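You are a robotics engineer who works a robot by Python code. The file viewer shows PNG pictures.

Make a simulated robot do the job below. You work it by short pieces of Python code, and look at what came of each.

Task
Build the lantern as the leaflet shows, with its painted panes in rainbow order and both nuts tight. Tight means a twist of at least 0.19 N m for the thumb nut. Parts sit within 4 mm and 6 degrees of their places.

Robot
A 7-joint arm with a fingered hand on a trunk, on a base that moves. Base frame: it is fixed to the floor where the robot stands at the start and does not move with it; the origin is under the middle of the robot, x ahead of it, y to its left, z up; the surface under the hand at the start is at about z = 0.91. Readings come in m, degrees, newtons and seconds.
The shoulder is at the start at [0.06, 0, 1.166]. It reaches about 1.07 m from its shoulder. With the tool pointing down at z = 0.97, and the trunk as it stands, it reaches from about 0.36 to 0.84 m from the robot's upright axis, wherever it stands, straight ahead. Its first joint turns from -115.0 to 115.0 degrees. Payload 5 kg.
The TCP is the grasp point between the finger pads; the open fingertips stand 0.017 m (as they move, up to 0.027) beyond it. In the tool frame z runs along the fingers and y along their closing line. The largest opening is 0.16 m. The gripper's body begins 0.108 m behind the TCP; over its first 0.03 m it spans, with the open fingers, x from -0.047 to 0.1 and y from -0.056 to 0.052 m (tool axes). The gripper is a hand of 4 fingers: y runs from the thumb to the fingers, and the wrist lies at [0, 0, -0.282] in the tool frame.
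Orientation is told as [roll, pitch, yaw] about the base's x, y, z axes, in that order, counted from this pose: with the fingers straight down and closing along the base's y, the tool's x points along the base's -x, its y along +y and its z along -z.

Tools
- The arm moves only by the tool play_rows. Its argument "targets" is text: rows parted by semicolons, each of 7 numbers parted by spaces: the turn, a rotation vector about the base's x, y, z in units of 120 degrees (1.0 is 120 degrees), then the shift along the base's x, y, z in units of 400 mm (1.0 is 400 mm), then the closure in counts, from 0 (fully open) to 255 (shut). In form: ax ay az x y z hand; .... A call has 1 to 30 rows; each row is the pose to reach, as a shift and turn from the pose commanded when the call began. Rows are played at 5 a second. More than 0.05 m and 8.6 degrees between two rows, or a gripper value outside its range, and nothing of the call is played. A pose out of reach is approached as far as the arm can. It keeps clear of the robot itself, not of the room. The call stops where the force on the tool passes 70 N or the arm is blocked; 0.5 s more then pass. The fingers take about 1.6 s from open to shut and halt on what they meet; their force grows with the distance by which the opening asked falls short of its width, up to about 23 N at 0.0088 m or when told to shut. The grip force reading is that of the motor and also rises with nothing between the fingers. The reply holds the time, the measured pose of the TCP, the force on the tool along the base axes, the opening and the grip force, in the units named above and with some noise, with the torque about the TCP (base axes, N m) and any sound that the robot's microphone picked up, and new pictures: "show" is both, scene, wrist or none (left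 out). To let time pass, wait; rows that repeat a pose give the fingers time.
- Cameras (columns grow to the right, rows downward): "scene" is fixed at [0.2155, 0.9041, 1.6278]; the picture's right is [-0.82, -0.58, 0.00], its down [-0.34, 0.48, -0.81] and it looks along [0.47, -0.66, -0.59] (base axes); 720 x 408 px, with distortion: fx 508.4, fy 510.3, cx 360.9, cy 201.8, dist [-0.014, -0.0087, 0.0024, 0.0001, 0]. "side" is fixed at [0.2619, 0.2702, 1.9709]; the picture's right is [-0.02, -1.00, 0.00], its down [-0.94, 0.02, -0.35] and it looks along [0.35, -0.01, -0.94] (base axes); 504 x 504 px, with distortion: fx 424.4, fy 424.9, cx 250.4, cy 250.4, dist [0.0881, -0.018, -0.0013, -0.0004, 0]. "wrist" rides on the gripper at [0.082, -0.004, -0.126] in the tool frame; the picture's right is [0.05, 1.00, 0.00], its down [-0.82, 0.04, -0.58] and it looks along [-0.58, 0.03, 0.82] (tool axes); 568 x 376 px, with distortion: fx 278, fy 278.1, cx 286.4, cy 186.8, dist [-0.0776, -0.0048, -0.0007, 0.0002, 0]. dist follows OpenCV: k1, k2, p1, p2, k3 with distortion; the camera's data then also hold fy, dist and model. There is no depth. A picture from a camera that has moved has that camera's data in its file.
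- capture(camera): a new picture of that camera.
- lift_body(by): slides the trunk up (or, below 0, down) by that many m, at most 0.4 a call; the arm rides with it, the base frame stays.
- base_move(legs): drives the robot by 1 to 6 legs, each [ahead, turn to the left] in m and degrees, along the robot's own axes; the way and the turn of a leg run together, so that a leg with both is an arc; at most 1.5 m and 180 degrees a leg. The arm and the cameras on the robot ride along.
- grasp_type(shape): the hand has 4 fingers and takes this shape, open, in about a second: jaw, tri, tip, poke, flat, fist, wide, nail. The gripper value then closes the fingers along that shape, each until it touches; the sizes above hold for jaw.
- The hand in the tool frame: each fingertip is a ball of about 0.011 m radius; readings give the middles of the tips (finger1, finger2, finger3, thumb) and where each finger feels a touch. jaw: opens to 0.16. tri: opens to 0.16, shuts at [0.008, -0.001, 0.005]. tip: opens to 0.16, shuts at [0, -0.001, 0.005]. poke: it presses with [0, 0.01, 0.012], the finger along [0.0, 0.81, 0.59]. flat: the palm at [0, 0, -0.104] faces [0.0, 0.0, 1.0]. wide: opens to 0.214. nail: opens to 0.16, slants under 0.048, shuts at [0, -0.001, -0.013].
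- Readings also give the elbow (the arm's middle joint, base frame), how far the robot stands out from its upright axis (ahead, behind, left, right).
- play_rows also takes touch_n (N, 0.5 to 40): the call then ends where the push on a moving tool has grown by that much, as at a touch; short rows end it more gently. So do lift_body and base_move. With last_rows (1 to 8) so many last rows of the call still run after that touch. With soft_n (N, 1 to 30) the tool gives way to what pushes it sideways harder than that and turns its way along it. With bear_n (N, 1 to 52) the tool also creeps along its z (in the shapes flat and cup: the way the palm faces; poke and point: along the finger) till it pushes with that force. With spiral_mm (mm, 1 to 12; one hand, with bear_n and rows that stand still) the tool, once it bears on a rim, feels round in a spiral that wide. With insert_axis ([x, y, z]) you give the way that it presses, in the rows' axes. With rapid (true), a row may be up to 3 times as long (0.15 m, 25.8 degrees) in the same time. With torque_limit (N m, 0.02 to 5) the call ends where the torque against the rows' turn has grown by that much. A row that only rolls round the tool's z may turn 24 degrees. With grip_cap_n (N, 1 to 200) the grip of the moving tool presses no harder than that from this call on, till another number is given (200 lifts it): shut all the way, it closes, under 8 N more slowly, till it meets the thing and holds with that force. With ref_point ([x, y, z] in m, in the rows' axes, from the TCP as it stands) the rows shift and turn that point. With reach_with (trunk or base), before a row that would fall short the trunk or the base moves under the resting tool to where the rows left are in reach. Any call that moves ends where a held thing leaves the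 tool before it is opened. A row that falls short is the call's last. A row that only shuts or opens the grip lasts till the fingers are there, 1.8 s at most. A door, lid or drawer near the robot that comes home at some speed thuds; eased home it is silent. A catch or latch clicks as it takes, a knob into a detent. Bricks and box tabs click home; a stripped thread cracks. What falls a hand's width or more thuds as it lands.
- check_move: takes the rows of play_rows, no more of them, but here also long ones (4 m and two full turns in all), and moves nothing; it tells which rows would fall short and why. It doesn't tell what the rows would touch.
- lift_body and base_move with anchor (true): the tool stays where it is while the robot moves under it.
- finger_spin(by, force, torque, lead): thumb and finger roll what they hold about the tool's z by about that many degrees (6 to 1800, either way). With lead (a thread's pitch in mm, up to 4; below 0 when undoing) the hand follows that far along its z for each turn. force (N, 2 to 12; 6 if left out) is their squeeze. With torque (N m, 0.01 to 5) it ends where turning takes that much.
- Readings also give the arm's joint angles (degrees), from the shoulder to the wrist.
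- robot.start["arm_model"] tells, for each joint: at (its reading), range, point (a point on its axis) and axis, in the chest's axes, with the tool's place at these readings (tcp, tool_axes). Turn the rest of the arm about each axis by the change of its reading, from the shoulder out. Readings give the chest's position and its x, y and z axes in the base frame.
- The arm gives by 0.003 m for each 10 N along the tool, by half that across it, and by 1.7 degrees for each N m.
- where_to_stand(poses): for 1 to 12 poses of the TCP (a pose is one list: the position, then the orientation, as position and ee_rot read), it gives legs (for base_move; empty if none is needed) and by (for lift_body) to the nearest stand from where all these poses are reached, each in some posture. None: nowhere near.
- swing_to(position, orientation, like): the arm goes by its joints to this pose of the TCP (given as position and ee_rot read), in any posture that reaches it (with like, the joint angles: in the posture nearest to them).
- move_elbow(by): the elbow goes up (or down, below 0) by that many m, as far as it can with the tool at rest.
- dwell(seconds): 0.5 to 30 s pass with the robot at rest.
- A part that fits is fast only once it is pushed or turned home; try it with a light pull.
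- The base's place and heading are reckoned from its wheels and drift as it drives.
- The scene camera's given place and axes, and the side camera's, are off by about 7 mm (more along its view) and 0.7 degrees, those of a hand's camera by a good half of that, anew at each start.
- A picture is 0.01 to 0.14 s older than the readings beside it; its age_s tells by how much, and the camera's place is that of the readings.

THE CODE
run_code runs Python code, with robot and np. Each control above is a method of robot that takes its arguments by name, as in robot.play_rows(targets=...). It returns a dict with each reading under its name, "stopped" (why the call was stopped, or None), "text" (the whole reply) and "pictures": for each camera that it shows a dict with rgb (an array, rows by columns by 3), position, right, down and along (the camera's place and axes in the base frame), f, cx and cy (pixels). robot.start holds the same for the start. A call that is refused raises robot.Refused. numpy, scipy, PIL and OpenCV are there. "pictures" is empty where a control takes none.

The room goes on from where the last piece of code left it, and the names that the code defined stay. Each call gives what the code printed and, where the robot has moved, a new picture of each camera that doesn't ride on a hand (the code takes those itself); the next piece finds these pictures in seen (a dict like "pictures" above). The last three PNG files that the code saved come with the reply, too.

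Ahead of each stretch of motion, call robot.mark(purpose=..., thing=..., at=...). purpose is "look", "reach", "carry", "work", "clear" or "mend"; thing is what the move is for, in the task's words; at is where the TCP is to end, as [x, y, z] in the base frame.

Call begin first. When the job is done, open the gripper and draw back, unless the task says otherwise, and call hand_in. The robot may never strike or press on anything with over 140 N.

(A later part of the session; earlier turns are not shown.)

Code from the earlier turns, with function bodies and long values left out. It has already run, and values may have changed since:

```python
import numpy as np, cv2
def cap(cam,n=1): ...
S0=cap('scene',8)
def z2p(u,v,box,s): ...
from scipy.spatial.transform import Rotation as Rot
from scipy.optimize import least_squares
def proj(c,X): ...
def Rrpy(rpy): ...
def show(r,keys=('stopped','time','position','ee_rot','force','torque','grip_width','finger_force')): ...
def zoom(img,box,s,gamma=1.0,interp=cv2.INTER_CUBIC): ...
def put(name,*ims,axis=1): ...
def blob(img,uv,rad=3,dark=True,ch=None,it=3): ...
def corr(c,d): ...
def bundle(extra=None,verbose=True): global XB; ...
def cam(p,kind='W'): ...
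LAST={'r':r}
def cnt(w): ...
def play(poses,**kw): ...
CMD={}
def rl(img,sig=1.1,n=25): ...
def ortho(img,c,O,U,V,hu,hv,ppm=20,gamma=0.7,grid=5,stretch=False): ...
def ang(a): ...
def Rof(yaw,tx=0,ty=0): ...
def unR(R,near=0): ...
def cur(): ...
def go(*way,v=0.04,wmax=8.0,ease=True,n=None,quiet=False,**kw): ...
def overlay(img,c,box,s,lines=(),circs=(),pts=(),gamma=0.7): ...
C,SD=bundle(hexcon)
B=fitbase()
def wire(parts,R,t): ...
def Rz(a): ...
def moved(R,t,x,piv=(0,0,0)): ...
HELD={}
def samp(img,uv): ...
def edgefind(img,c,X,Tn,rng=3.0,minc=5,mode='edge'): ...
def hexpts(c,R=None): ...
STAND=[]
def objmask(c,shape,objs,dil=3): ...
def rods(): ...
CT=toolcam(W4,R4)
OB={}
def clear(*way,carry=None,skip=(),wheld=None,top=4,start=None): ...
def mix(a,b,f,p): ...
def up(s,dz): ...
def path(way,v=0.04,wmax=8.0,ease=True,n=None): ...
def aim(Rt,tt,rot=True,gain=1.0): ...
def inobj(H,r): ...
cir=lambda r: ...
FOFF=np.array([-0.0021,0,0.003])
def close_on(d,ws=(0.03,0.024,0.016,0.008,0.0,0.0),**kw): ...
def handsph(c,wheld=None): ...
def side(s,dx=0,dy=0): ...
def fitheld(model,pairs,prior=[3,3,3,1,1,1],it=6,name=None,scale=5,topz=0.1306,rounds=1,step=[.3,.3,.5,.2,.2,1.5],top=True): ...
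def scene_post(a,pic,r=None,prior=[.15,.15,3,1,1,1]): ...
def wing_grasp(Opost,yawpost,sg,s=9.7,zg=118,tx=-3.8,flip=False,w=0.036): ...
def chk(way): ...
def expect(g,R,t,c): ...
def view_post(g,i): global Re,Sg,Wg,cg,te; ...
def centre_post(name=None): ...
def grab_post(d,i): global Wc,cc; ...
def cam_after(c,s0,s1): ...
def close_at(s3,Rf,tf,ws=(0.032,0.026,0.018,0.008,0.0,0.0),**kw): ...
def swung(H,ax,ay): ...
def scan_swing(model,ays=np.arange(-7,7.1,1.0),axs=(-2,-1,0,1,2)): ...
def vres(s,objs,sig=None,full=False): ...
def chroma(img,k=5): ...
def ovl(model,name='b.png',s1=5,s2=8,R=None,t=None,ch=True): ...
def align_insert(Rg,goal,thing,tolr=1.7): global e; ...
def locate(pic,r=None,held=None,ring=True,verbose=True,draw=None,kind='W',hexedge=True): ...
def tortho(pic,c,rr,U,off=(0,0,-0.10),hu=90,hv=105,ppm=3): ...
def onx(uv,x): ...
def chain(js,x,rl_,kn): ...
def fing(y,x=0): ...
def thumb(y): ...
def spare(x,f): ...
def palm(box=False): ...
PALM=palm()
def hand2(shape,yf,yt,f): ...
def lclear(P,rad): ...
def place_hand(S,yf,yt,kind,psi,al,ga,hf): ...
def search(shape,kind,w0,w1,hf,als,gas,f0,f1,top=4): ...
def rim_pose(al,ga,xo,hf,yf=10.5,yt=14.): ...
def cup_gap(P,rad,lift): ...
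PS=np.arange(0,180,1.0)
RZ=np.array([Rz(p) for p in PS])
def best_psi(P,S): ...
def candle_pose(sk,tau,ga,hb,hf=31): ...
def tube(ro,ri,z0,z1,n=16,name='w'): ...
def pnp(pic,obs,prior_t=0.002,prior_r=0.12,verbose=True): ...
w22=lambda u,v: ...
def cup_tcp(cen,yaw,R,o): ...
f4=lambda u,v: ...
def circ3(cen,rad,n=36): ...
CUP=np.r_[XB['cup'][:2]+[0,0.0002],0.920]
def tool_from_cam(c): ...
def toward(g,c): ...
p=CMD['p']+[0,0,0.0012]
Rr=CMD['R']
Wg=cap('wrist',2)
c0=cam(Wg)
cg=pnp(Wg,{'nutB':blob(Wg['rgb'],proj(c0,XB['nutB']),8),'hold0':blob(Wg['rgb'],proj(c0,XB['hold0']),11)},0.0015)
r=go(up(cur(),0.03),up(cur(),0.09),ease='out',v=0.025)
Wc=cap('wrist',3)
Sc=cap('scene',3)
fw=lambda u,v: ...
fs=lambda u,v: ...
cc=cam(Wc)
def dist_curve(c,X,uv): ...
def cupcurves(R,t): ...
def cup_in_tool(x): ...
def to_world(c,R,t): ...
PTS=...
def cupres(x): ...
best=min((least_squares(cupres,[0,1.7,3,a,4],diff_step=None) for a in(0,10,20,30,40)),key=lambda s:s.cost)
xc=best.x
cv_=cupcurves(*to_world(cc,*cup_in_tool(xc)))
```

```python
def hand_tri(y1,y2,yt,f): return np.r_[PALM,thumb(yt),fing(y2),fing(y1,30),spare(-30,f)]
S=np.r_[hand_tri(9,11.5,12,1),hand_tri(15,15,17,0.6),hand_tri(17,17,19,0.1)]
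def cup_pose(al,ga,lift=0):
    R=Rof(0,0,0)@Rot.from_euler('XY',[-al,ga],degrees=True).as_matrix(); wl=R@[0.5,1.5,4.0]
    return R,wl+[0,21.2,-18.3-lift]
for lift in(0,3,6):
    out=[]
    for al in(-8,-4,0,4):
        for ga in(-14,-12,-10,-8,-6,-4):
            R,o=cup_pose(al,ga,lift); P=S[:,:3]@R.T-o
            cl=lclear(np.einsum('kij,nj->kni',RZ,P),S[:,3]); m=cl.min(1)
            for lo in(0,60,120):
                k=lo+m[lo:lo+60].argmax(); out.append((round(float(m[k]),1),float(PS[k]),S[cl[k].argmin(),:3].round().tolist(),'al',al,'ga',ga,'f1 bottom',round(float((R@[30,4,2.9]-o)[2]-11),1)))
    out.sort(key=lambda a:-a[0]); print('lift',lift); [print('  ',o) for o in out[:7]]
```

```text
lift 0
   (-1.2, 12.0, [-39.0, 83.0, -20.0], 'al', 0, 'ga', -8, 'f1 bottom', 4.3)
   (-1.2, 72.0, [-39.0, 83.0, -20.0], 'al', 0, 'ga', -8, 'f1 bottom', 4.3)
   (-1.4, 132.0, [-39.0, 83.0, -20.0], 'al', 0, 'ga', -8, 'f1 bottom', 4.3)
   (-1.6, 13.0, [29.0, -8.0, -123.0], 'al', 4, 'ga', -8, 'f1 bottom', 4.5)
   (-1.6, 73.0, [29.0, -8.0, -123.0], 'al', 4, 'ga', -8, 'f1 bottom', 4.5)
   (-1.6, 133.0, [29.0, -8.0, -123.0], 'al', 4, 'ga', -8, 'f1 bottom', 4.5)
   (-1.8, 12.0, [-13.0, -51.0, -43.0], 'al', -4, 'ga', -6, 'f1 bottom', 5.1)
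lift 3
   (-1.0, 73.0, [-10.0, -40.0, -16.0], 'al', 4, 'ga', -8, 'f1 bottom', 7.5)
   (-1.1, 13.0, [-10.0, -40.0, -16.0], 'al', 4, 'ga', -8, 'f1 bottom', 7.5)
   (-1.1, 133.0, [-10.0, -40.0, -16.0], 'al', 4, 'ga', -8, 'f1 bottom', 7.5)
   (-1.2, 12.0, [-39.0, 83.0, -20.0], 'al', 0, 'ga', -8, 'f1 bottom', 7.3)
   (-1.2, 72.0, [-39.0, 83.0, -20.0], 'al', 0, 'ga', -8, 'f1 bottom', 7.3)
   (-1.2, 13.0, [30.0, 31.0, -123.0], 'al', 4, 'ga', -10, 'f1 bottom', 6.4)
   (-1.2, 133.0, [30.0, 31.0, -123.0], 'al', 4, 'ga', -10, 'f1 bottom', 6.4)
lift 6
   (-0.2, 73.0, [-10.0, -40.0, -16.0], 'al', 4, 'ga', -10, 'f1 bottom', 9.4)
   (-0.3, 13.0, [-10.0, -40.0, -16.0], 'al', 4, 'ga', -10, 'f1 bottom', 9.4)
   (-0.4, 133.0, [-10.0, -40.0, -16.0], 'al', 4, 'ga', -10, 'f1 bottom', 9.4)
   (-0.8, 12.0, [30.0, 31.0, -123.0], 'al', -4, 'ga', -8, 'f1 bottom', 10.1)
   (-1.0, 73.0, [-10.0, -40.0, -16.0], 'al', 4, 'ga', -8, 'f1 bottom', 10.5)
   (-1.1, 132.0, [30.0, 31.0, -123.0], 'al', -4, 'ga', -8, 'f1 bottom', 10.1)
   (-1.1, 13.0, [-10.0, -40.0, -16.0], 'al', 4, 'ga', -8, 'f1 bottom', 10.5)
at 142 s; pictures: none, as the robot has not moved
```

```python
Sc_=hand_tri(9,11.5,12,1); al,ga=2,-8
R,o=cup_pose(al,ga,8); out=[]
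for dx in(0,-2,-4,-6,-8,-10):
    for dy in(-6,-3,0,3,6):
        P=Sc_[:,:3]@R.T-o+[dx,dy,0]; cl=lclear(np.einsum('kij,nj->kni',RZ[60:90],P),Sc_[:,3]); m=cl.min(1); k=m.argmax()
        out.append((dx,dy,round(float(m[k]),1),float(PS[60+k]),Sc_[cl[k].argmin(),:3].round().tolist()))
for q in out:
    if q[1] in(0,6): print(q)
R,o=cup_pose(al,ga,0)
for psi in(70,71,72,73,74,75):
    cl=lclear((Sc_[:,:3]@R.T-o)@Rz(psi).T,Sc_[:,3]); n0=len(PALM); n1=n0+len(thumb(12)); n2=n1+2*len(fing(9))
    print(psi,'palm %.1f thumb %.1f fingers %.1f spare %.1f'%(cl[:n0].min(),cl[n0:n1].min(),cl[n1:n2].min(),cl[n2:].min()))
```

```text
(0, 0, -1.4, 72.0, [-39.0, 83.0, -20.0])
(0, 6, -0.4, 71.0, [-39.0, 82.0, -24.0])
(-2, 0, 0.6, 73.0, [-13.0, -47.0, -40.0])
(-2, 6, 1.4, 72.0, [-13.0, -53.0, -39.0])
(-4, 0, 2.3, 72.0, [30.0, 31.0, -123.0])
(-4, 6, 0.1, 74.0, [30.0, 36.0, -102.0])
(-6, 0, 0.5, 72.0, [30.0, 35.0, -107.0])
(-6, 6, -1.5, 76.0, [30.0, 39.0, -93.0])
(-8, 0, -1.1, 71.0, [30.0, 41.0, -84.0])
(-8, 6, -3.1, 79.0, [30.0, 43.0, -74.0])
(-10, 0, -3.1, 71.0, [30.0, 41.0, -84.0])
(-10, 6, -5.0, 76.0, [30.0, 41.0, -84.0])
70 palm -0.6 thumb 2.4 fingers 5.6 spare -3.5
71 palm -0.6 thumb 1.1 fingers 5.4 spare -2.5
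72 palm -0.7 thumb -0.2 fingers 5.1 spare -1.4
73 palm -1.0 thumb -1.5 fingers 5.0 spare -0.3
74 palm -0.9 thumb -2.5 fingers 4.7 spare 0.8
75 palm -0.6 thumb -3.2 fingers 4.6 spare 1.8
at 142 s; pictures: none, as the robot has not moved
```

```python
def hand_now(r=None):
    r=r or LAST['r']; T=np.array(r['fingertips'])*1e3; S=[PALM,thumb(max(-T[3][1],12)),fing(T[1][1])]; sh=r.get('shape','tip')
    for i,x in((0,30),(2,-30)):
        sp=sh in('tip','nail') or (sh=='tri' and i==2)
        S.append(spare(x,np.clip((124.3-T[i][1])/28.3,0,1)) if sp else fing(T[i][1],x))
    return np.concatenate(S)
def handcaps(r,pad=0.003):
    p,R=np.array(r['position']),Rrpy(r['ee_rot']); S=hand_now(dict(r,shape=r.get('shape',LAST['r']['shape'])))*1e-3; S=S[(S[:,2]>-0.1)&(S[:,3]>0.005)]
    return [(p+R@(q[:3]+(FOFF if 'time' in r else 0)),None,q[3]+pad+0.001) for q in S]
def capmask(c,shape,caps):
    m=np.zeros(shape[:2],np.uint8)
    for a,b,rad in caps:
        for X in([a] if b is None else np.linspace(a,b,12)):
            z=(X-c['t'])@c['R'][:,2]; D=np.linalg.norm(X-c['t'])
            if z>0.02 and D<2.2*z:
                uv=proj(c,X); cv2.circle(m,(int(round(uv[0])),int(round(uv[1]))),int(np.ceil(rad*c['f']/z*(D/z)**0.6)),1,-1)
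    return m>0
FIXH={'S':None}
def handsph(c,wheld=None):
    if FIXH['S'] is not None: S=FIXH['S']*1e-3
    else:
        wq=160*(1-c/255); wv=max(wq,wheld or 0); S=hand2(LAST['r']['shape'] if LAST['r']['shape']!='nail' else 'tip',wv/2+10.5,wv/2+13,np.clip((25-wq)/25,0,1))*1e-3
    S=np.r_[S,[(0,0,z,0.04) for z in(-0.22,-0.26,-0.3)]]; S[:,:3]+=FOFF; return S
def cupway(psi,dx,dy,lift):
    R,o=cup_pose(2,-8,lift); yaw=B[3]+psi
    return np.r_[B[:3]+Rz(yaw)@((np.array([dx,dy,0])-o)*1e-3-R@FOFF),unR(Rz(yaw)@R,yaw),255]
g=cupway(72.3,-3.5,-1.5,0); print(g); s=cur()
way=[mix(s,g,0.15,[0.56,0.22,1.12]),mix(s,g,0.6,[0.57,0.40,1.18]),mix(s,g,0.95,[0.61,0.52,1.18]),up(g,0.21),up(g,0.15)]
FIXH['S']=hand_now(); CUPS=np.array([(x,y,z,0.012) for x in(-0.011,0.011) for y in(0.008,0.03) for z in(0.018,0.026)])
if clear(*way,carry=CUPS,top=4)>0.008 and chk(way):
    r=go(*way,ease='soft',v=0.028,wmax=5); print(r['fingertips'],r.get('touch'),r['joint angles'])
    WPIC=cap('wrist',2); SPIC=cap('scene',2); CW=locate(WPIC,r,None,draw='a.png')
    print(toward(up(g,0.15),CW)-cur())
```

```text
[  0.6414   0.5509   0.9538 -30.1164  -2.      -8.     255.    ]
clear: hand-rod0 18mm @0.99 [-15.0, -59.0, -37.0]; held-rod0 18mm @0.73 [-11.0, 8.0, 26.0]; hand-post300 31mm @0.99 [28.0, 4.0, 8.0]; held-post300 33mm @0.99 [11.0, 8.0, 26.0]
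every row is in reach
{'stopped': None, 'time': 147.9, 'position': [0.6421, 0.5516, 1.1041], 'ee_rot': [2.1, -8.1, -30.4], 'force': [0.5, 0.0, -0.1], 'torque': [0.01, -0.01, -0.02], 'grip_width': 0.0, 'finger_force': 7.6}
[[0.0304, 0.0039, 0.0044], [0.0001, 0.0083, 0.006], [-0.0302, 0.0946, 0.0046], [-0.0002, -0.0104, 0.0044]] None [-9.0, 37.0, 34.8, 100.8, -51.9, 56.2, -13.4]
locate: n 37 holes [] med err 0.10 d [-0.4 -1.7 -1. ] [-0.1  -0.04 -0.09]
[-0.0004  0.0005  0.0008  0.      0.      0.      0.    ]
at 148 s; pictures: scene, side, a.png
```

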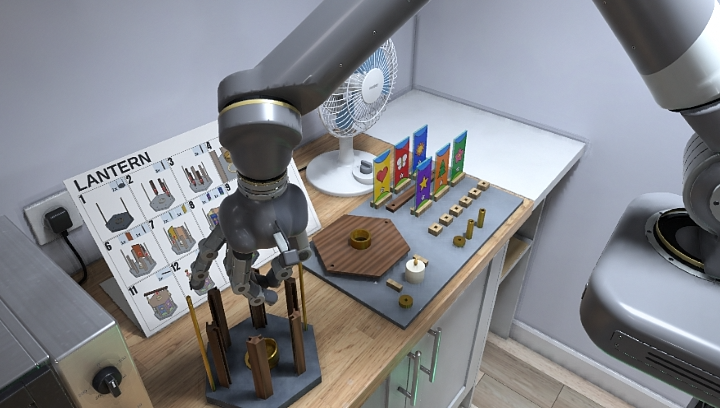

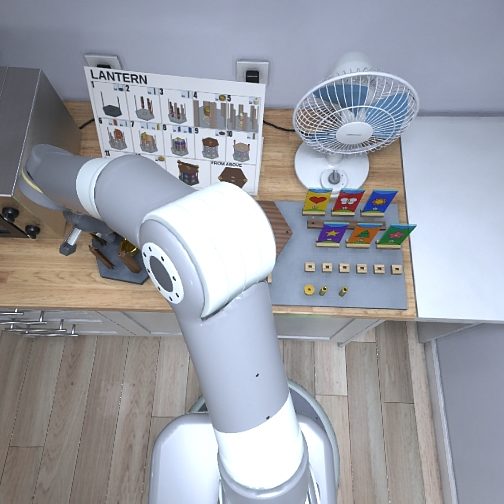

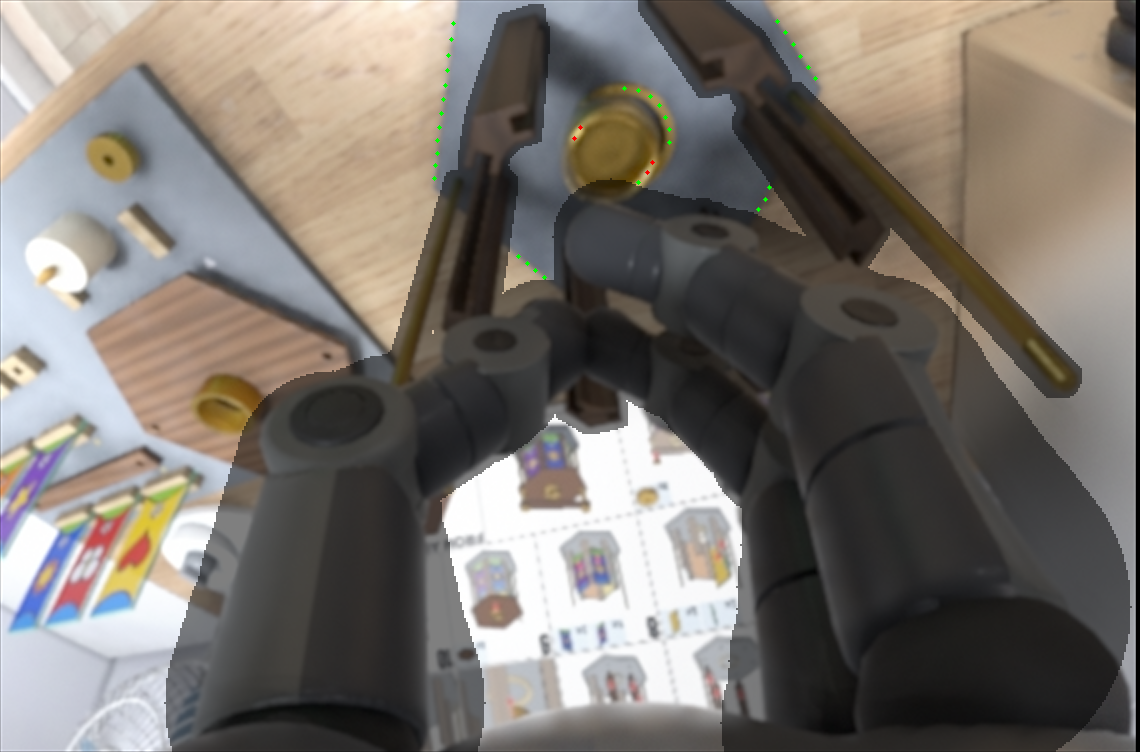

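```python
print(r['text'][:1200])
Dp=cap('side',2); Ws=rl(WPIC['rgb'])
put('a.png',zoom(Ws,(265,25,355,115),8,0.7),zoom(SPIC['rgb'],(235,325,295,385),12,0.7))
put('b.png',overlay(Ws,CW,(215,0,460,225),4,[l for q in STAND for l in wire(q[0][:1],q[1],q[2])]))
```

```text
time: 147.9
position: [0.6421, 0.5516, 1.1041]
ee_rot: [2.1, -8.1, -30.4]
force: [0.5, 0.0, -0.1]
torque: [0.01, -0.01, -0.02]
grip_width: 0.0
finger_force: 7.6
shape: tri
fingertips: [[0.0304, 0.0039, 0.0044], [0.0001, 0.0083, 0.006], [-0.0302, 0.0946, 0.0046], [-0.0002, -0.0104, 0.0044]]
joint angles: [-9.0, 37.0, 34.8, 100.8, -51.9, 56.2, -13.4]
elbow: [0.3971, 0.3064, 1.6042]
joints allow a turn about the tool's z of: [290.0, -160.0]
trunk travel left (down, up): [-0.924, 0.066]
robot x, y, heading: [0.0871, 0.25, -1.3]
stands out: [0.639, 0.302, 0.395, 0.345]
chest position: [0.0858, 0.2489, 1.3164]
chest axes: [[0.9998, -0.0186, 0.0], [0.0186, 0.9998, -0.0002], [0.0, 0.0002, 1.0]]
at 148 s; pictures: a.png, b.png
```

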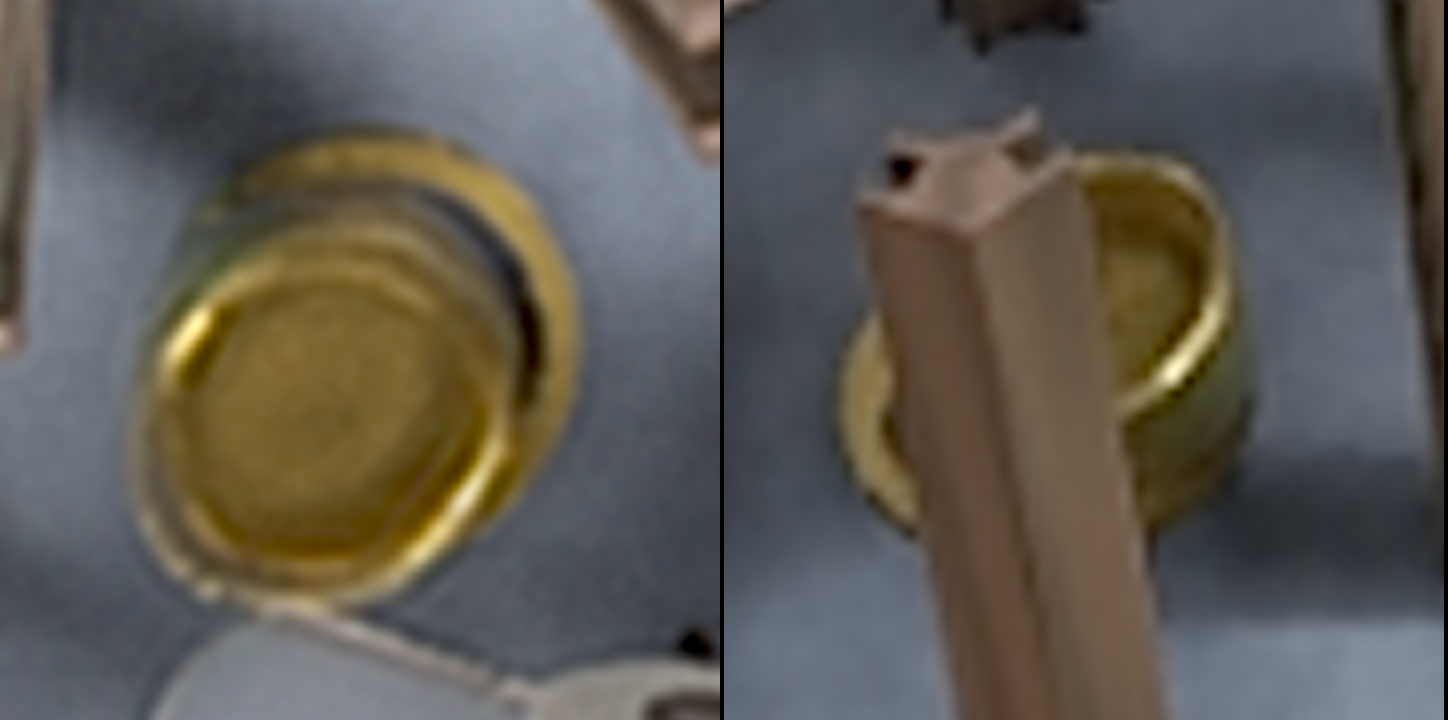

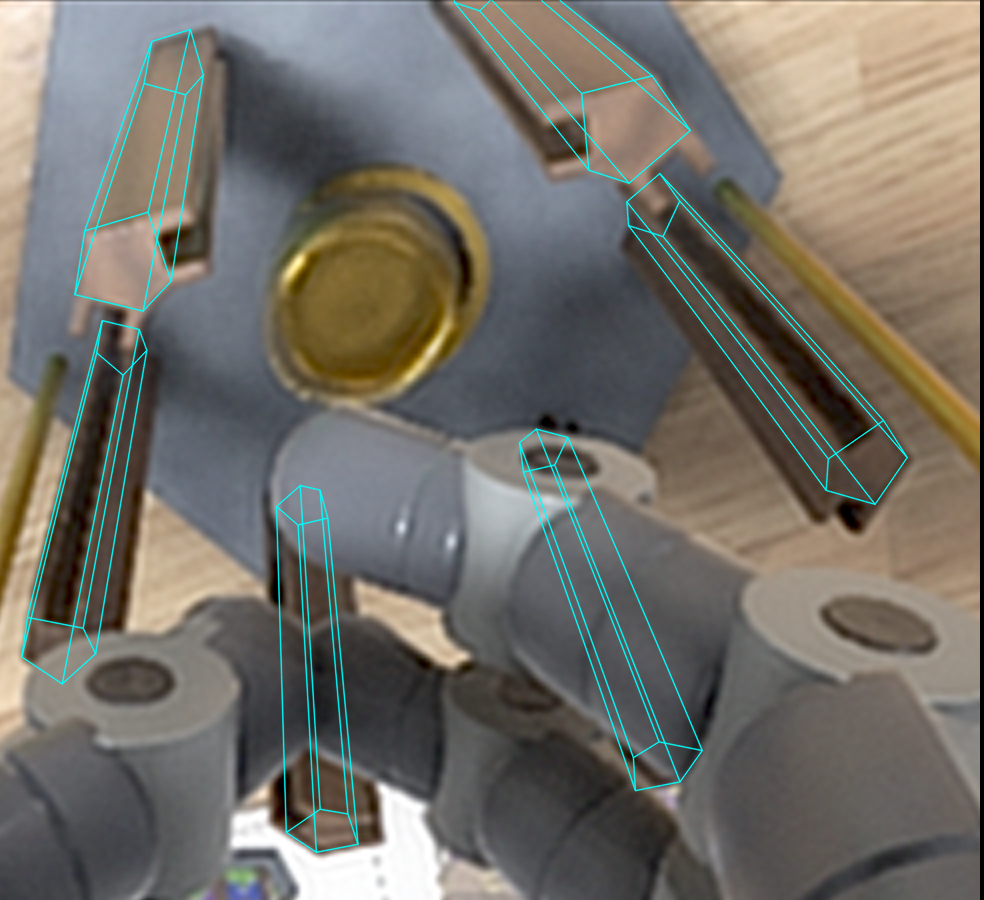

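```python
fw=lambda u,v:np.array(z2p(u,v,(265,25),8)); fs=lambda u,v:np.array(z2p(u-724,v,(235,325),12))
PTS=[(CW,'ro',fw(*p)) for p in[(130,460),(150,545),(200,597),(380,597),(460,540),(510,460),(140,385),(190,300),(270,240),(350,222)]]+[(C['S'],'ro',fs(*p)) for p in[(1100,150),(1180,160),(1222,215),(1232,290),(1200,370),(1130,420)]]+[(C['S'],'bo',fs(*p)) for p in[(1256,390),(1225,465)]]+[(CW,'bo',fw(*p)) for p in[(170,270),(230,195)]]
Rb_=Rz(B[3])
def cupres(x):
    cv_=cupcurves(*moved(Rb_,B[:3],np.r_[x,0])); return np.r_[[dist_curve(c,cv_[k],u)/0.5 for c,k,u in PTS],(x[2]-2.5)/1,x[3]/5,x[4]/5]
s_=min((least_squares(cupres,[a,b,2,0,0],x_scale=1) for a in(0,8) for b in(-5,5)),key=lambda s:s.cost); xc=s_.x; print(xc.round(1),np.abs(s_.fun).max().round(1),'dir',np.degrees(np.arctan2(xc[1],xc[0])).round())
cv_=cupcurves(*moved(Rb_,B[:3],np.r_[xc,0])); L=list(cv_.values())+[circ3(B[:3]+[0,0,0.0033],0.0282)]
put('a.png',overlay(Ws,CW,(265,25,355,115),7,L),overlay(SPIC['rgb'],C['S'],(235,325,295,385),10,L))
```

```text
[ 7.9  0.8  2.8  3.9 -3.7] 6.3 dir 6.0
at 148 s; pictures: a.png
```

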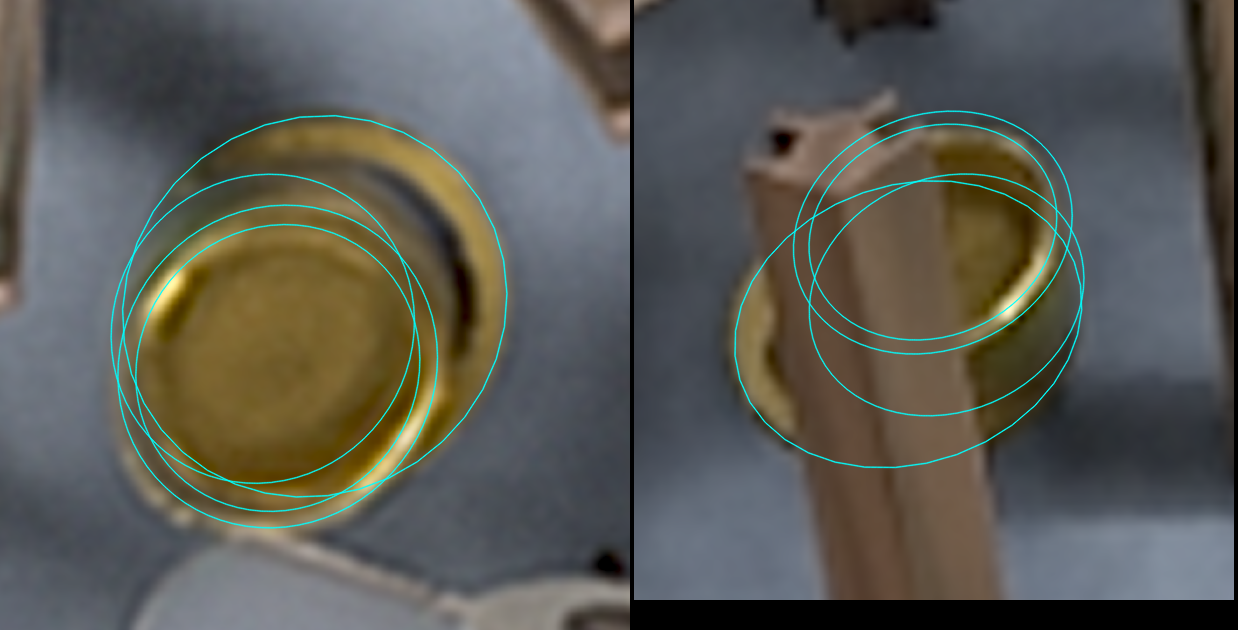

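```python
def imshift(a,b,box):
    x0,y0,x1,y1=box; A=np.float32(a[y0:y1,x0:x1].mean(2)); Bm=np.float32(b[y0:y1,x0:x1].mean(2)); M=np.eye(2,3,dtype=np.float32)
    cc_,M=cv2.findTransformECC(A,Bm,M,cv2.MOTION_TRANSLATION,(3,60,1e-5),None,1); return M[:,2].round(2)
print('base corner',imshift(S0['rgb'],SPIC['rgb'],(305,365,330,392)),'left corner',imshift(S0['rgb'],SPIC['rgb'],(196,385,222,406)),'rod tip',imshift(S0['rgb'],SPIC['rgb'],(182,290,197,312)),'tray',imshift(S0['rgb'],SPIC['rgb'],(390,290,420,335)))
def cupres(x):
    cv_=cupcurves(*moved(Rb_,B[:3],np.r_[x,0])); return np.r_[[dist_curve(c,cv_[k],u)/0.5 for c,k,u in PTS if k=='ro'],x[3]/8,x[4]/8]
s_=min((least_squares(cupres,[a,b,1,0,0],x_scale=1) for a in(4,10) for b in(-3,3)),key=lambda s:s.cost); print(s_.x.round(1),s_.fun.round(1))
put('a.png',*[ortho(im,c,B[:3]+[0,0,z],ang(B[3]),ang(B[3]+90),38,34,7,0.7) for im,c,z in((Ws,CW,0.0033),(Ws,CW,0.020),(SPIC['rgb'],C['S'],0.020))])
```

```text
base corner [ 0.07 -0.11] left corner [1.54 0.05] rod tip [0.09 0.09] tray [-0.06  0.26]
[ 7.2  4.5  1.8 11.7 -0.7] [ 1.8  4.8  4.8  0.8  0.1  3.5  0.   1.1  1.2  4.4  3.8  1.1  2.1  2.2  0.8  0.   1.5 -0.1]
at 148 s; pictures: a.png
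```

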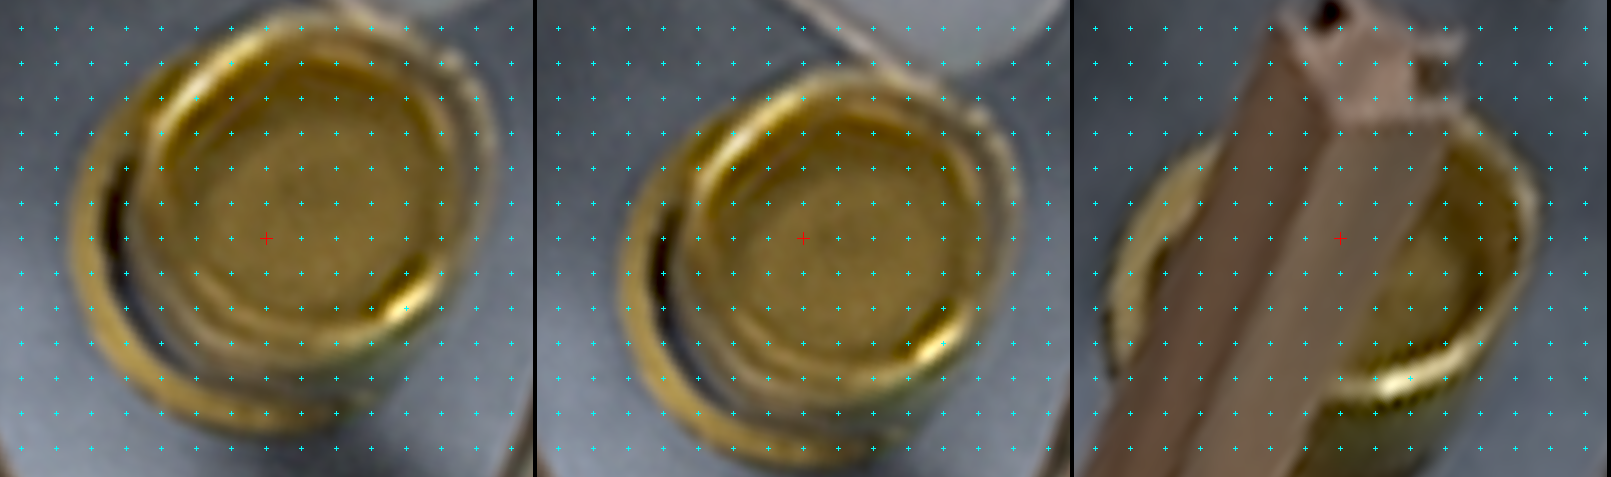

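```python
WPIC=cap('wrist',2); SPIC=cap('scene',2); CW=locate(WPIC,r,None,ring=False); Ws=rl(WPIC['rgb']); Dp=cap('side',2)
put('a.png',*[ortho(im,c,B[:3]+[0,0,z],ang(B[3]),ang(B[3]+90),38,34,7,0.7) for im,c,z in((Ws,CW,0.020),(SPIC['rgb'],C['S'],0.020),(Dp['rgb'],C['D'],0.020))])
```

```text
locate: n 25 holes [] med err 0.10 d [-0.4 -1.7 -1. ] [-0.09 -0.05 -0.09]
at 148 s; pictures: a.png
```

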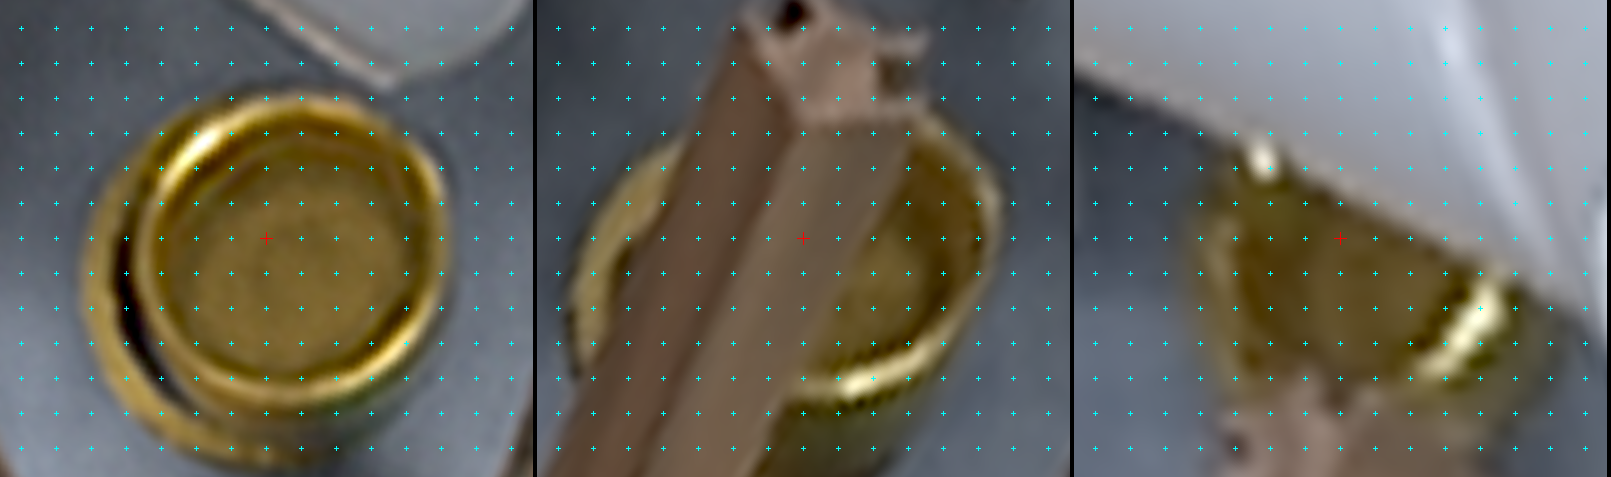

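```python
def parts_clear(S_parts,psi,dx,dy,lift,al=2,ga=-8):
    R,o=cup_pose(al,ga,lift); return {k:round(float(lclear((S[:,:3]@R.T-o+[dx,dy,0])@Rz(psi).T,S[:,3]).min()),1) for k,S in S_parts.items()}
op={'palm':PALM,'thumb':thumb(19),'f':np.r_[fing(16.5),fing(17,30)],'spare':spare(-30,0.1)}
cl_={'palm':PALM,'thumb':thumb(14),'f':np.r_[fing(12),fing(12,30)],'spare':spare(-30,0.8)}
for psi in(71,72,73):
    for dx in(-3,-4,-5): print(psi,dx,parts_clear(op,psi,dx,-3.5,2.5),parts_clear(op,psi,dx,7,2.5),parts_clear(cl_,psi,dx,2.5,2.5))
```

```text
71 -3 {'palm': -1.1, 'thumb': 3.1, 'f': 2.4, 'spare': 3.6} {'palm': -1.4, 'thumb': 1.6, 'f': 0.0, 'spare': 3.9} {'palm': -1.1, 'thumb': 2.8, 'f': 1.9, 'spare': 2.2}
71 -4 {'palm': -1.7, 'thumb': 2.8, 'f': 1.3, 'spare': 4.7} {'palm': -1.9, 'thumb': 0.9, 'f': -0.9, 'spare': 4.8} {'palm': -1.8, 'thumb': 1.7, 'f': 1.0, 'spare': 3.2}
71 -5 {'palm': -2.4, 'thumb': 1.9, 'f': 0.5, 'spare': 5.7} {'palm': -2.3, 'thumb': -0.1, 'f': -1.7, 'spare': 5.9} {'palm': -2.5, 'thumb': 0.8, 'f': 0.1, 'spare': 4.0}
72 -3 {'palm': -0.9, 'thumb': 2.0, 'f': 2.3, 'spare': 4.6} {'palm': -1.1, 'thumb': 2.8, 'f': 0.1, 'spare': 4.9} {'palm': -1.3, 'thumb': 2.7, 'f': 2.0, 'spare': 3.5}
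72 -4 {'palm': -1.5, 'thumb': 3.1, 'f': 1.2, 'spare': 5.7} {'palm': -1.6, 'thumb': 1.9, 'f': -0.9, 'spare': 5.9} {'palm': -2.0, 'thumb': 3.0, 'f': 1.3, 'spare': 4.2}
72 -5 {'palm': -2.2, 'thumb': 3.0, 'f': 0.2, 'spare': 6.7} {'palm': -2.1, 'thumb': 0.8, 'f': -1.7, 'spare': 7.0} {'palm': -2.5, 'thumb': 2.0, 'f': 0.2, 'spare': 5.2}
73 -3 {'palm': -0.6, 'thumb': 1.0, 'f': 2.0, 'spare': 5.5} {'palm': -0.9, 'thumb': 2.1, 'f': 0.1, 'spare': 5.8} {'palm': -1.3, 'thumb': 1.4, 'f': 2.3, 'spare': 4.7}
73 -4 {'palm': -1.4, 'thumb': 1.8, 'f': 1.2, 'spare': 6.5} {'palm': -1.6, 'thumb': 2.7, 'f': -0.9, 'spare': 6.8} {'palm': -2.1, 'thumb': 2.5, 'f': 1.3, 'spare': 5.6}
73 -5 {'palm': -1.9, 'thumb': 2.9, 'f': 0.1, 'spare': 7.4} {'palm': -2.3, 'thumb': 1.8, 'f': -1.7, 'spare': 7.9} {'palm': -2.8, 'thumb': 2.9, 'f': 0.4, 'spare': 6.4}
at 148 s; pictures: none, as the robot has not moved
```

```python
out=[]
for al in(-2,0,2,4):
    for ga in(-7,-6,-5,-4,-3):
        for dx in(-3.5,-4.5,-5.5):
            for psi in(70,71,72,73,74):
                a=parts_clear(op,psi,dx,-3.5,3,al,ga); b=parts_clear(cl_,psi,dx,2.5,3,al,ga); out.append((min(*a.values(),*b.values()),al,ga,dx,psi,a,b))
out.sort(key=lambda q:-q[0]); [print(q) for q in out[:3]]
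_,al,ga,dx,psi,_,_=out[0]
def cupway(psi,dx,dy,lift,w_,al=al,ga=ga):
    R,o=cup_pose(al,ga,lift); yaw=B[3]+psi
    return np.r_[B[:3]+Rz(yaw)@((np.array([dx,dy,0])-o)*1e-3-R@FOFF),unR(Rz(yaw)@R,yaw),cnt(w_)]
FIXH['S']=None
robot.mark(purpose='mend',thing='cup',at=list(map(float,cupway(psi,dx,-3.5,3,0.014)[:3])))
g=cupway(psi,dx,-3.5,3,0.014); wp=toward(g,CW); wp[3:6]=g[3:6]+[0.2,0,0]
r=go(up(wp,0.125),up(wp,0.085),v=0.015,ease=False,touch_n=3); print(r['fingertips'],r.get('touch'))
WPIC=cap('wrist',2); CW=locate(WPIC,r,None,ring=False,draw='a.png'); p,Rt=tool_from_cam(CW); print('off',(Rz(g[3]).T@(p-g[:3])*1e3).round(1),(unR(Rt,g[3])-g[3:6]).round(2))
```

```text
(2.7, 2, -5, -5.5, 72, {'palm': 3.7, 'thumb': 3.3, 'f': 5.4, 'spare': 3.8}, {'palm': 3.5, 'thumb': 2.7, 'f': 4.4, 'spare': 3.4})
(2.6, 0, -5, -5.5, 72, {'palm': 2.7, 'thumb': 3.5, 'f': 4.8, 'spare': 3.5}, {'palm': 2.6, 'thumb': 3.0, 'f': 3.4, 'spare': 3.0})
(2.5, 2, -5, -5.5, 71, {'palm': 3.5, 'thumb': 4.4, 'f': 5.5, 'spare': 2.8}, {'palm': 3.7, 'thumb': 4.0, 'f': 4.4, 'spare': 2.5})
{'stopped': None, 'time': 151.1, 'position': [0.6379, 0.5503, 1.0429], 'ee_rot': [1.8, -5.0, -30.4], 'force': [-0.8, 0.5, 0.7], 'torque': [0.0, 0.0, -0.01], 'grip_width': 0.0139, 'finger_force': 0.0}
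[[0.0302, 0.0171, 0.0055], [-0.0003, 0.0165, 0.0062], [-0.0296, 0.1235, -0.0138], [-0.0006, -0.0186, 0.0039]] None
locate: n 21 holes [] med err 0.13 d [-1.5 -0.3  0.7] [-0.11 -0.02 -0.1 ]
off [-0.7 -1.  87.1] [0.27 0.14 0.02]
at 151 s; pictures: scene, side, a.png
```

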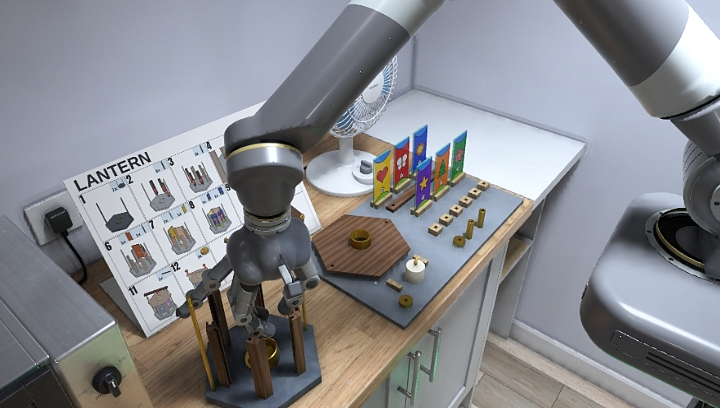

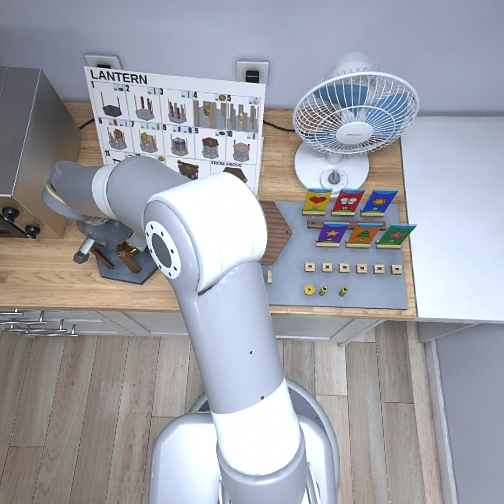

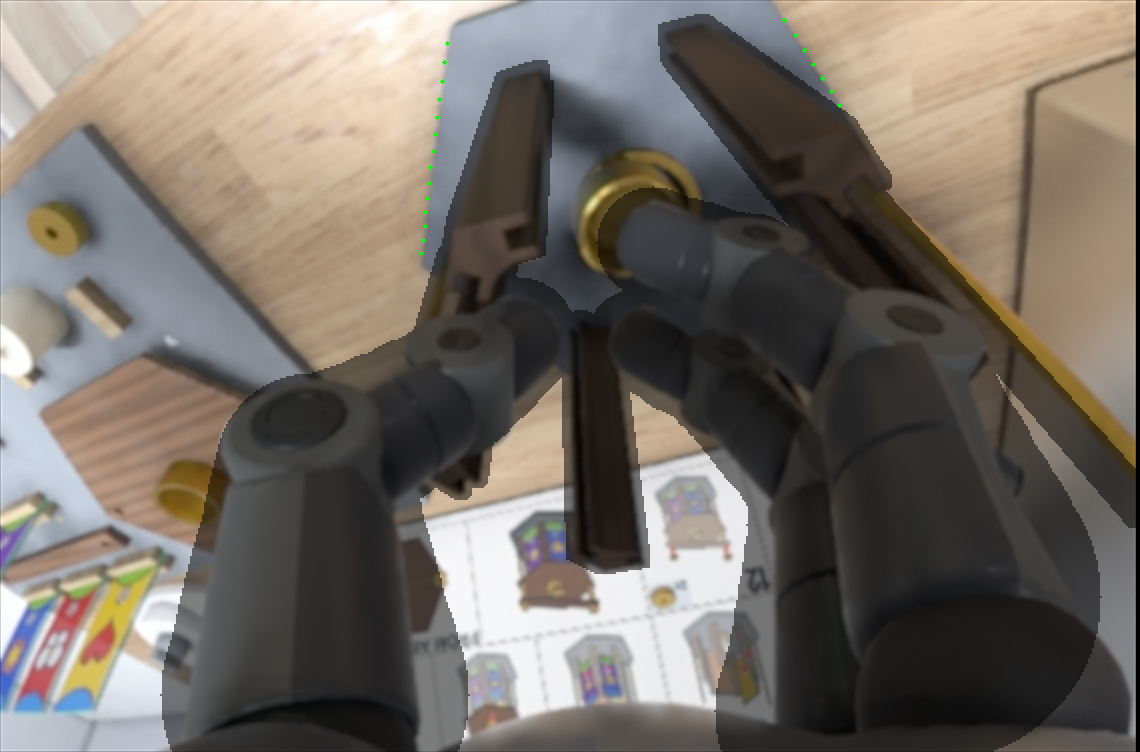

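```python
def post_edges(c,m_other):
    X=[];N=[];W_=[]
    for parts,R,t in STAND:
        if len(parts)!=5: continue
        V=np.concatenate([P['poly'] for P in parts])@R[:2,:2].T+t[:2]; d=V-c['t'][:2]; d0=t[:2]-c['t'][:2]; D=np.linalg.norm(d0)
        if D<0.03: continue
        a=np.arctan2(d0[0]*d[:,1]-d0[1]*d[:,0],d@d0)
        for i,sg in((a.argmax(),1),(a.argmin(),-1)):
            n=sg*np.array([-d[i,1],d[i,0],0])/np.linalg.norm(d[i])
            for z in np.linspace(0.012,0.12,10): X.append([*V[i],t[2]+z]); N.append(n); W_.append(0.5+6*z)
    return np.array(X),np.array(N),np.array(W_)
def edgefind2(img,c,X,Tn,Tg,rng,minc=4):
    uv=proj(c,X); tg_=proj(c,X+Tg*1e-3)-uv; tg_/=np.linalg.norm(tg_,axis=1,keepdims=True); n=np.c_[tg_[:,1],-tg_[:,0]]
    n*=np.sign((n*(proj(c,X+Tn*1e-3)-uv)).sum(1))[:,None]; s=np.arange(-rng,rng+0.01,0.1)
    P=np.mean([samp(img,uv[:,None]+n[:,None]*s[None,:,None]+tg_[:,None]*a) for a in(-1.5,0,1.5)],0)
    g=cv2.GaussianBlur(np.float32(np.gradient(P@[0.0,0.2,0.8],0.1,axis=1)),(9,1),2.5); i=g.argmax(1)
    return uv+n*s[i][:,None],n,(i>2)&(i<len(s)-3)&(g.max(1)>minc)
def locate(pic,r=None,held=None,ring=False,verbose=True,draw=None,kind='W',posts=True):
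    img=np.float32(pic['rgb']); c0=cam(pic,kind); d=np.array([0,-.0015,-.001,*np.radians([-.08,0,-.08])]); d0=d.copy(); r=r or LAST['r']; H_,W_=img.shape[:2]
    mh=capmask(c0,img.shape,handcaps(r))
    for it,rng in enumerate((7,3.5,2.5)):
        c=corr(c0,d); ob=rods()+STAND; hl=[] if held is None else [(held,c['R']@HELD['R'],c['R']@HELD['t']+c['t'])]
        m=objmask(c,img.shape,ob+hl,3)|mh
        vis=lambda uv,m,e=6:(uv[:,0]>e)&(uv[:,1]>e)&(uv[:,0]<W_-e-1)&(uv[:,1]<H_-e-1)&~m[np.clip(uv[:,1],0,H_-1).astype(int),np.clip(uv[:,0],0,W_-1).astype(int)]
        infov=lambda X:(lambda Y:(Y[:,2]>0.02)&(np.hypot(Y[:,0],Y[:,1])<1.35*Y[:,2]))((X-c['t'])@c['R'])
        X,N=hexpts(c); k=infov(X); X,N=X[k],N[k]; uv,n,ok=edgefind(img,c,X,N,rng); ok&=vis(uv,m); X,uv,n=X[ok],uv[ok],n[ok]; sg=np.full(len(X),0.5)
        if posts:
            Xp,Np,Wp=post_edges(c,None); k=infov(Xp); Xp,Np,Wp=Xp[k],Np[k],Wp[k]
            up_,np_,ok=edgefind2(img,c,Xp,Np,np.tile([0,0,1.],(len(Xp),1)),rng); m2=objmask(c,img.shape,ob+hl,0)|mh; u0=proj(c,Xp)
            ok&=vis(u0+np_*3,m2)&vis(u0+np_*6,m2)&vis(u0,mh); X=np.r_[X,Xp[ok]]; uv=np.r_[uv,up_[ok]]; n=np.r_[n,np_[ok]]; sg=np.r_[sg,Wp[ok]*1.3]
        def f(d,rob):
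            e=((proj(corr(c0,d),X)-uv)*n).sum(1)/sg; e=np.sign(e)*rob*np.sqrt(np.log1p((e/rob)**2))
            return np.r_[e,(d-d0)/np.r_[[.002]*3,[np.radians(.1)]*3]]
        s_=least_squares(f,d,x_scale=1e-3,args=(1.0 if it else 5,)); d=s_.x
    c=corr(c0,d); e=((proj(c,X)-uv)*n).sum(1); cov=np.linalg.inv(s_.jac.T@s_.jac)[:3,:3]
    if verbose: print('locate: n',len(X),'med err %.2f'%np.median(np.abs(e)),'d',(d[:3]*1e3).round(1),np.degrees(d[3:]).round(2),'sd',(np.sqrt(np.diag(c['R']@cov@c['R'].T))*1e3).round(1))
    if draw:
        o=zoom(img,(0,0,W_,H_),2,0.7).copy()
        for u,ee in zip(uv,e): cv2.circle(o,tuple(int(v) for v in u*2+0.5),2,(0,255,0) if abs(ee)<0.8 else (255,0,0),-1)
        put(draw,o)
    return c
def where(g,draw=None,held=None):
    global WPIC,CW
    WPIC=cap('wrist',1); CW=locate(WPIC,LAST['r'],held,draw=draw); p,Rt=tool_from_cam(CW); off=Rz(g[3]).T@(p-g[:3]); print('off',(off*1e3).round(1),(unR(Rt,g[3])-g[3:6]).round(2)); return off
off=where(g); wp=toward(g,CW)
r=go(up(wp,0.07),up(wp,0.020),v=0.005,ease=False,touch_n=3); print(r.get('touch'))
off=where(g,'a.png')
```

```text
locate: n 64 med err 0.48 d [-1.9 -1.9  1.6] [-0.11  0.01 -0.1 ] sd [0.4 0.3 0.9]
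off [-1.3 -1.2 85.3] [0.29 0.1  0.01]
{'stopped': None, 'time': 154.4, 'position': [0.64, 0.5514, 0.9777], 'ee_rot': [1.8, -5.0, -30.5], 'force': [-0.7, -0.2, 0.3], 'torque': [0.0, 0.03, -0.02], 'grip_width': 0.0139, 'finger_force': 0.1}
None
locate: n 75 med err 0.39 d [-1.  -1.6  0.2] [-0.18  0.01 -0.06] sd [0.2 0.2 0.3]
off [ 0.7  0.4 21. ] [ 0.28  0.08 -0.09]
at 154 s; pictures: scene, side, a.png
```

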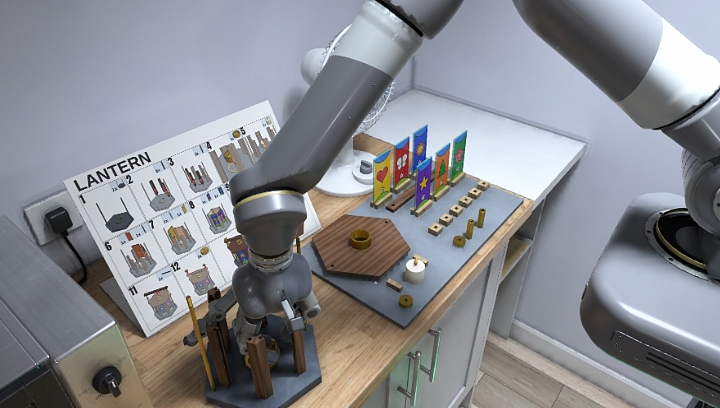

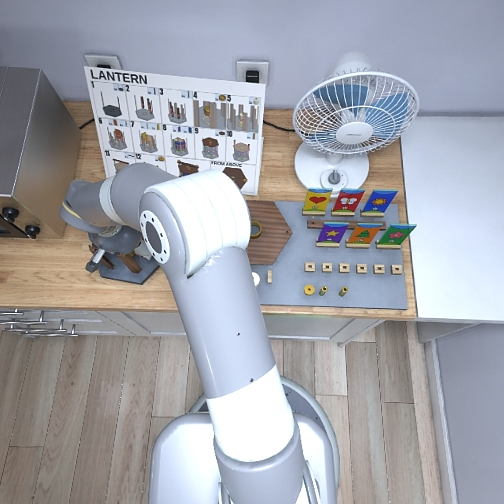

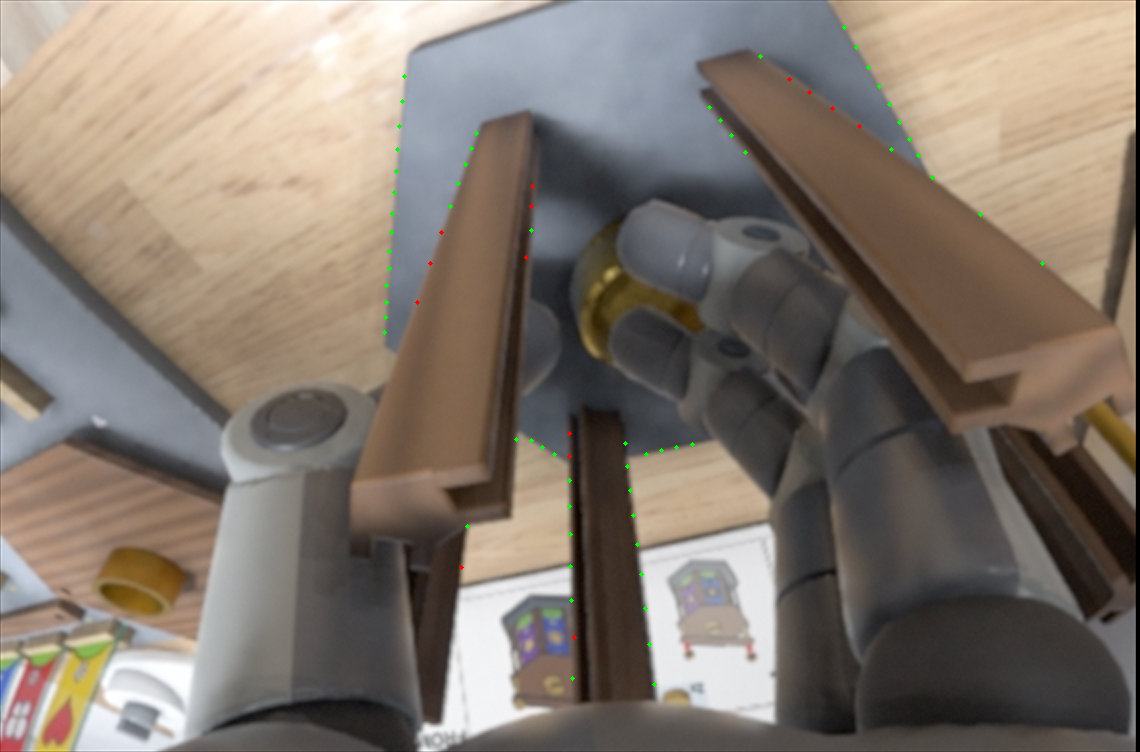

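```python
wp=toward(g,CW); wp[:2]=CMD['p'][:2]+0.5*(wp[:2]-CMD['p'][:2])
r=go(wp,v=0.004,ease=False,touch_n=2.5); print(r.get('touch'))
off=where(g)
if off[2]<0.003:
    s=cur(); s2=side(s,0,0.006-off[1]); s2[6]=cnt(0.0055)
    r=go(s2,n=5,ease=False,touch_n=4); print(r['fingertips'],r.get('touch'))
    off=where(g); SPIC=cap('scene',2)
    L=[circ3(B[:3]+[0,0,0.0183],0.0225),circ3(B[:3]+[0,0,0.0033],0.0282)]
    put('a.png',overlay(rl(WPIC['rgb']),CW,(255,115,375,225),6,L),overlay(SPIC['rgb'],C['S'],(235,325,295,385),11,L))
```

```text
{'stopped': "stopped in row 6: the force on the tool changed by as much as was asked; the commanded pose now lies on the row's line, as far along as the tool got", 'time': 156.6, 'position': [0.6403, 0.5506, 0.9561], 'ee_rot': [2.0, -5.0, -30.3], 'force': [0.7, -0.3, 1.4], 'torque': [0.03, -0.02, 0.0], 'grip_width': 0.0144, 'finger_force': 0.1}
[None, [0.0056, 0.0146, 0.0173], None, None]
locate: n 66 med err 0.28 d [-0.2 -1.2 -0. ] [-0.18  0.08 -0.1 ] sd [0.2 0.2 0.2]
off [ 0.7  0.7 -0.2] [ 0.23  0.02 -0.08]
{'stopped': None, 'time': 158.1, 'position': [0.6433, 0.555, 0.9574], 'ee_rot': [1.9, -5.0, -30.2], 'force': [0.4, -0.8, 0.4], 'torque': [-0.03, 0.02, 0.03], 'grip_width': 0.0065, 'finger_force': 6.1}
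[[0.0303, 0.0082, 0.0047], [-0.0002, 0.0111, 0.0043], [-0.0299, 0.1078, -0.0007], [-0.0005, -0.012, 0.0022]] [None, [0.0044, 0.0044, 0.0038], None, [0.0, -0.0001, 0.0042]]
locate: n 60 med err 0.17 d [-1.  -0.9 -0.3] [-0.16  0.02 -0.06] sd [0.3 0.2 0.2]
off [ 0.6  5.5 -0.4] [ 0.31  0.16 -0.01]
at 158 s; pictures: scene, side, a.png
```

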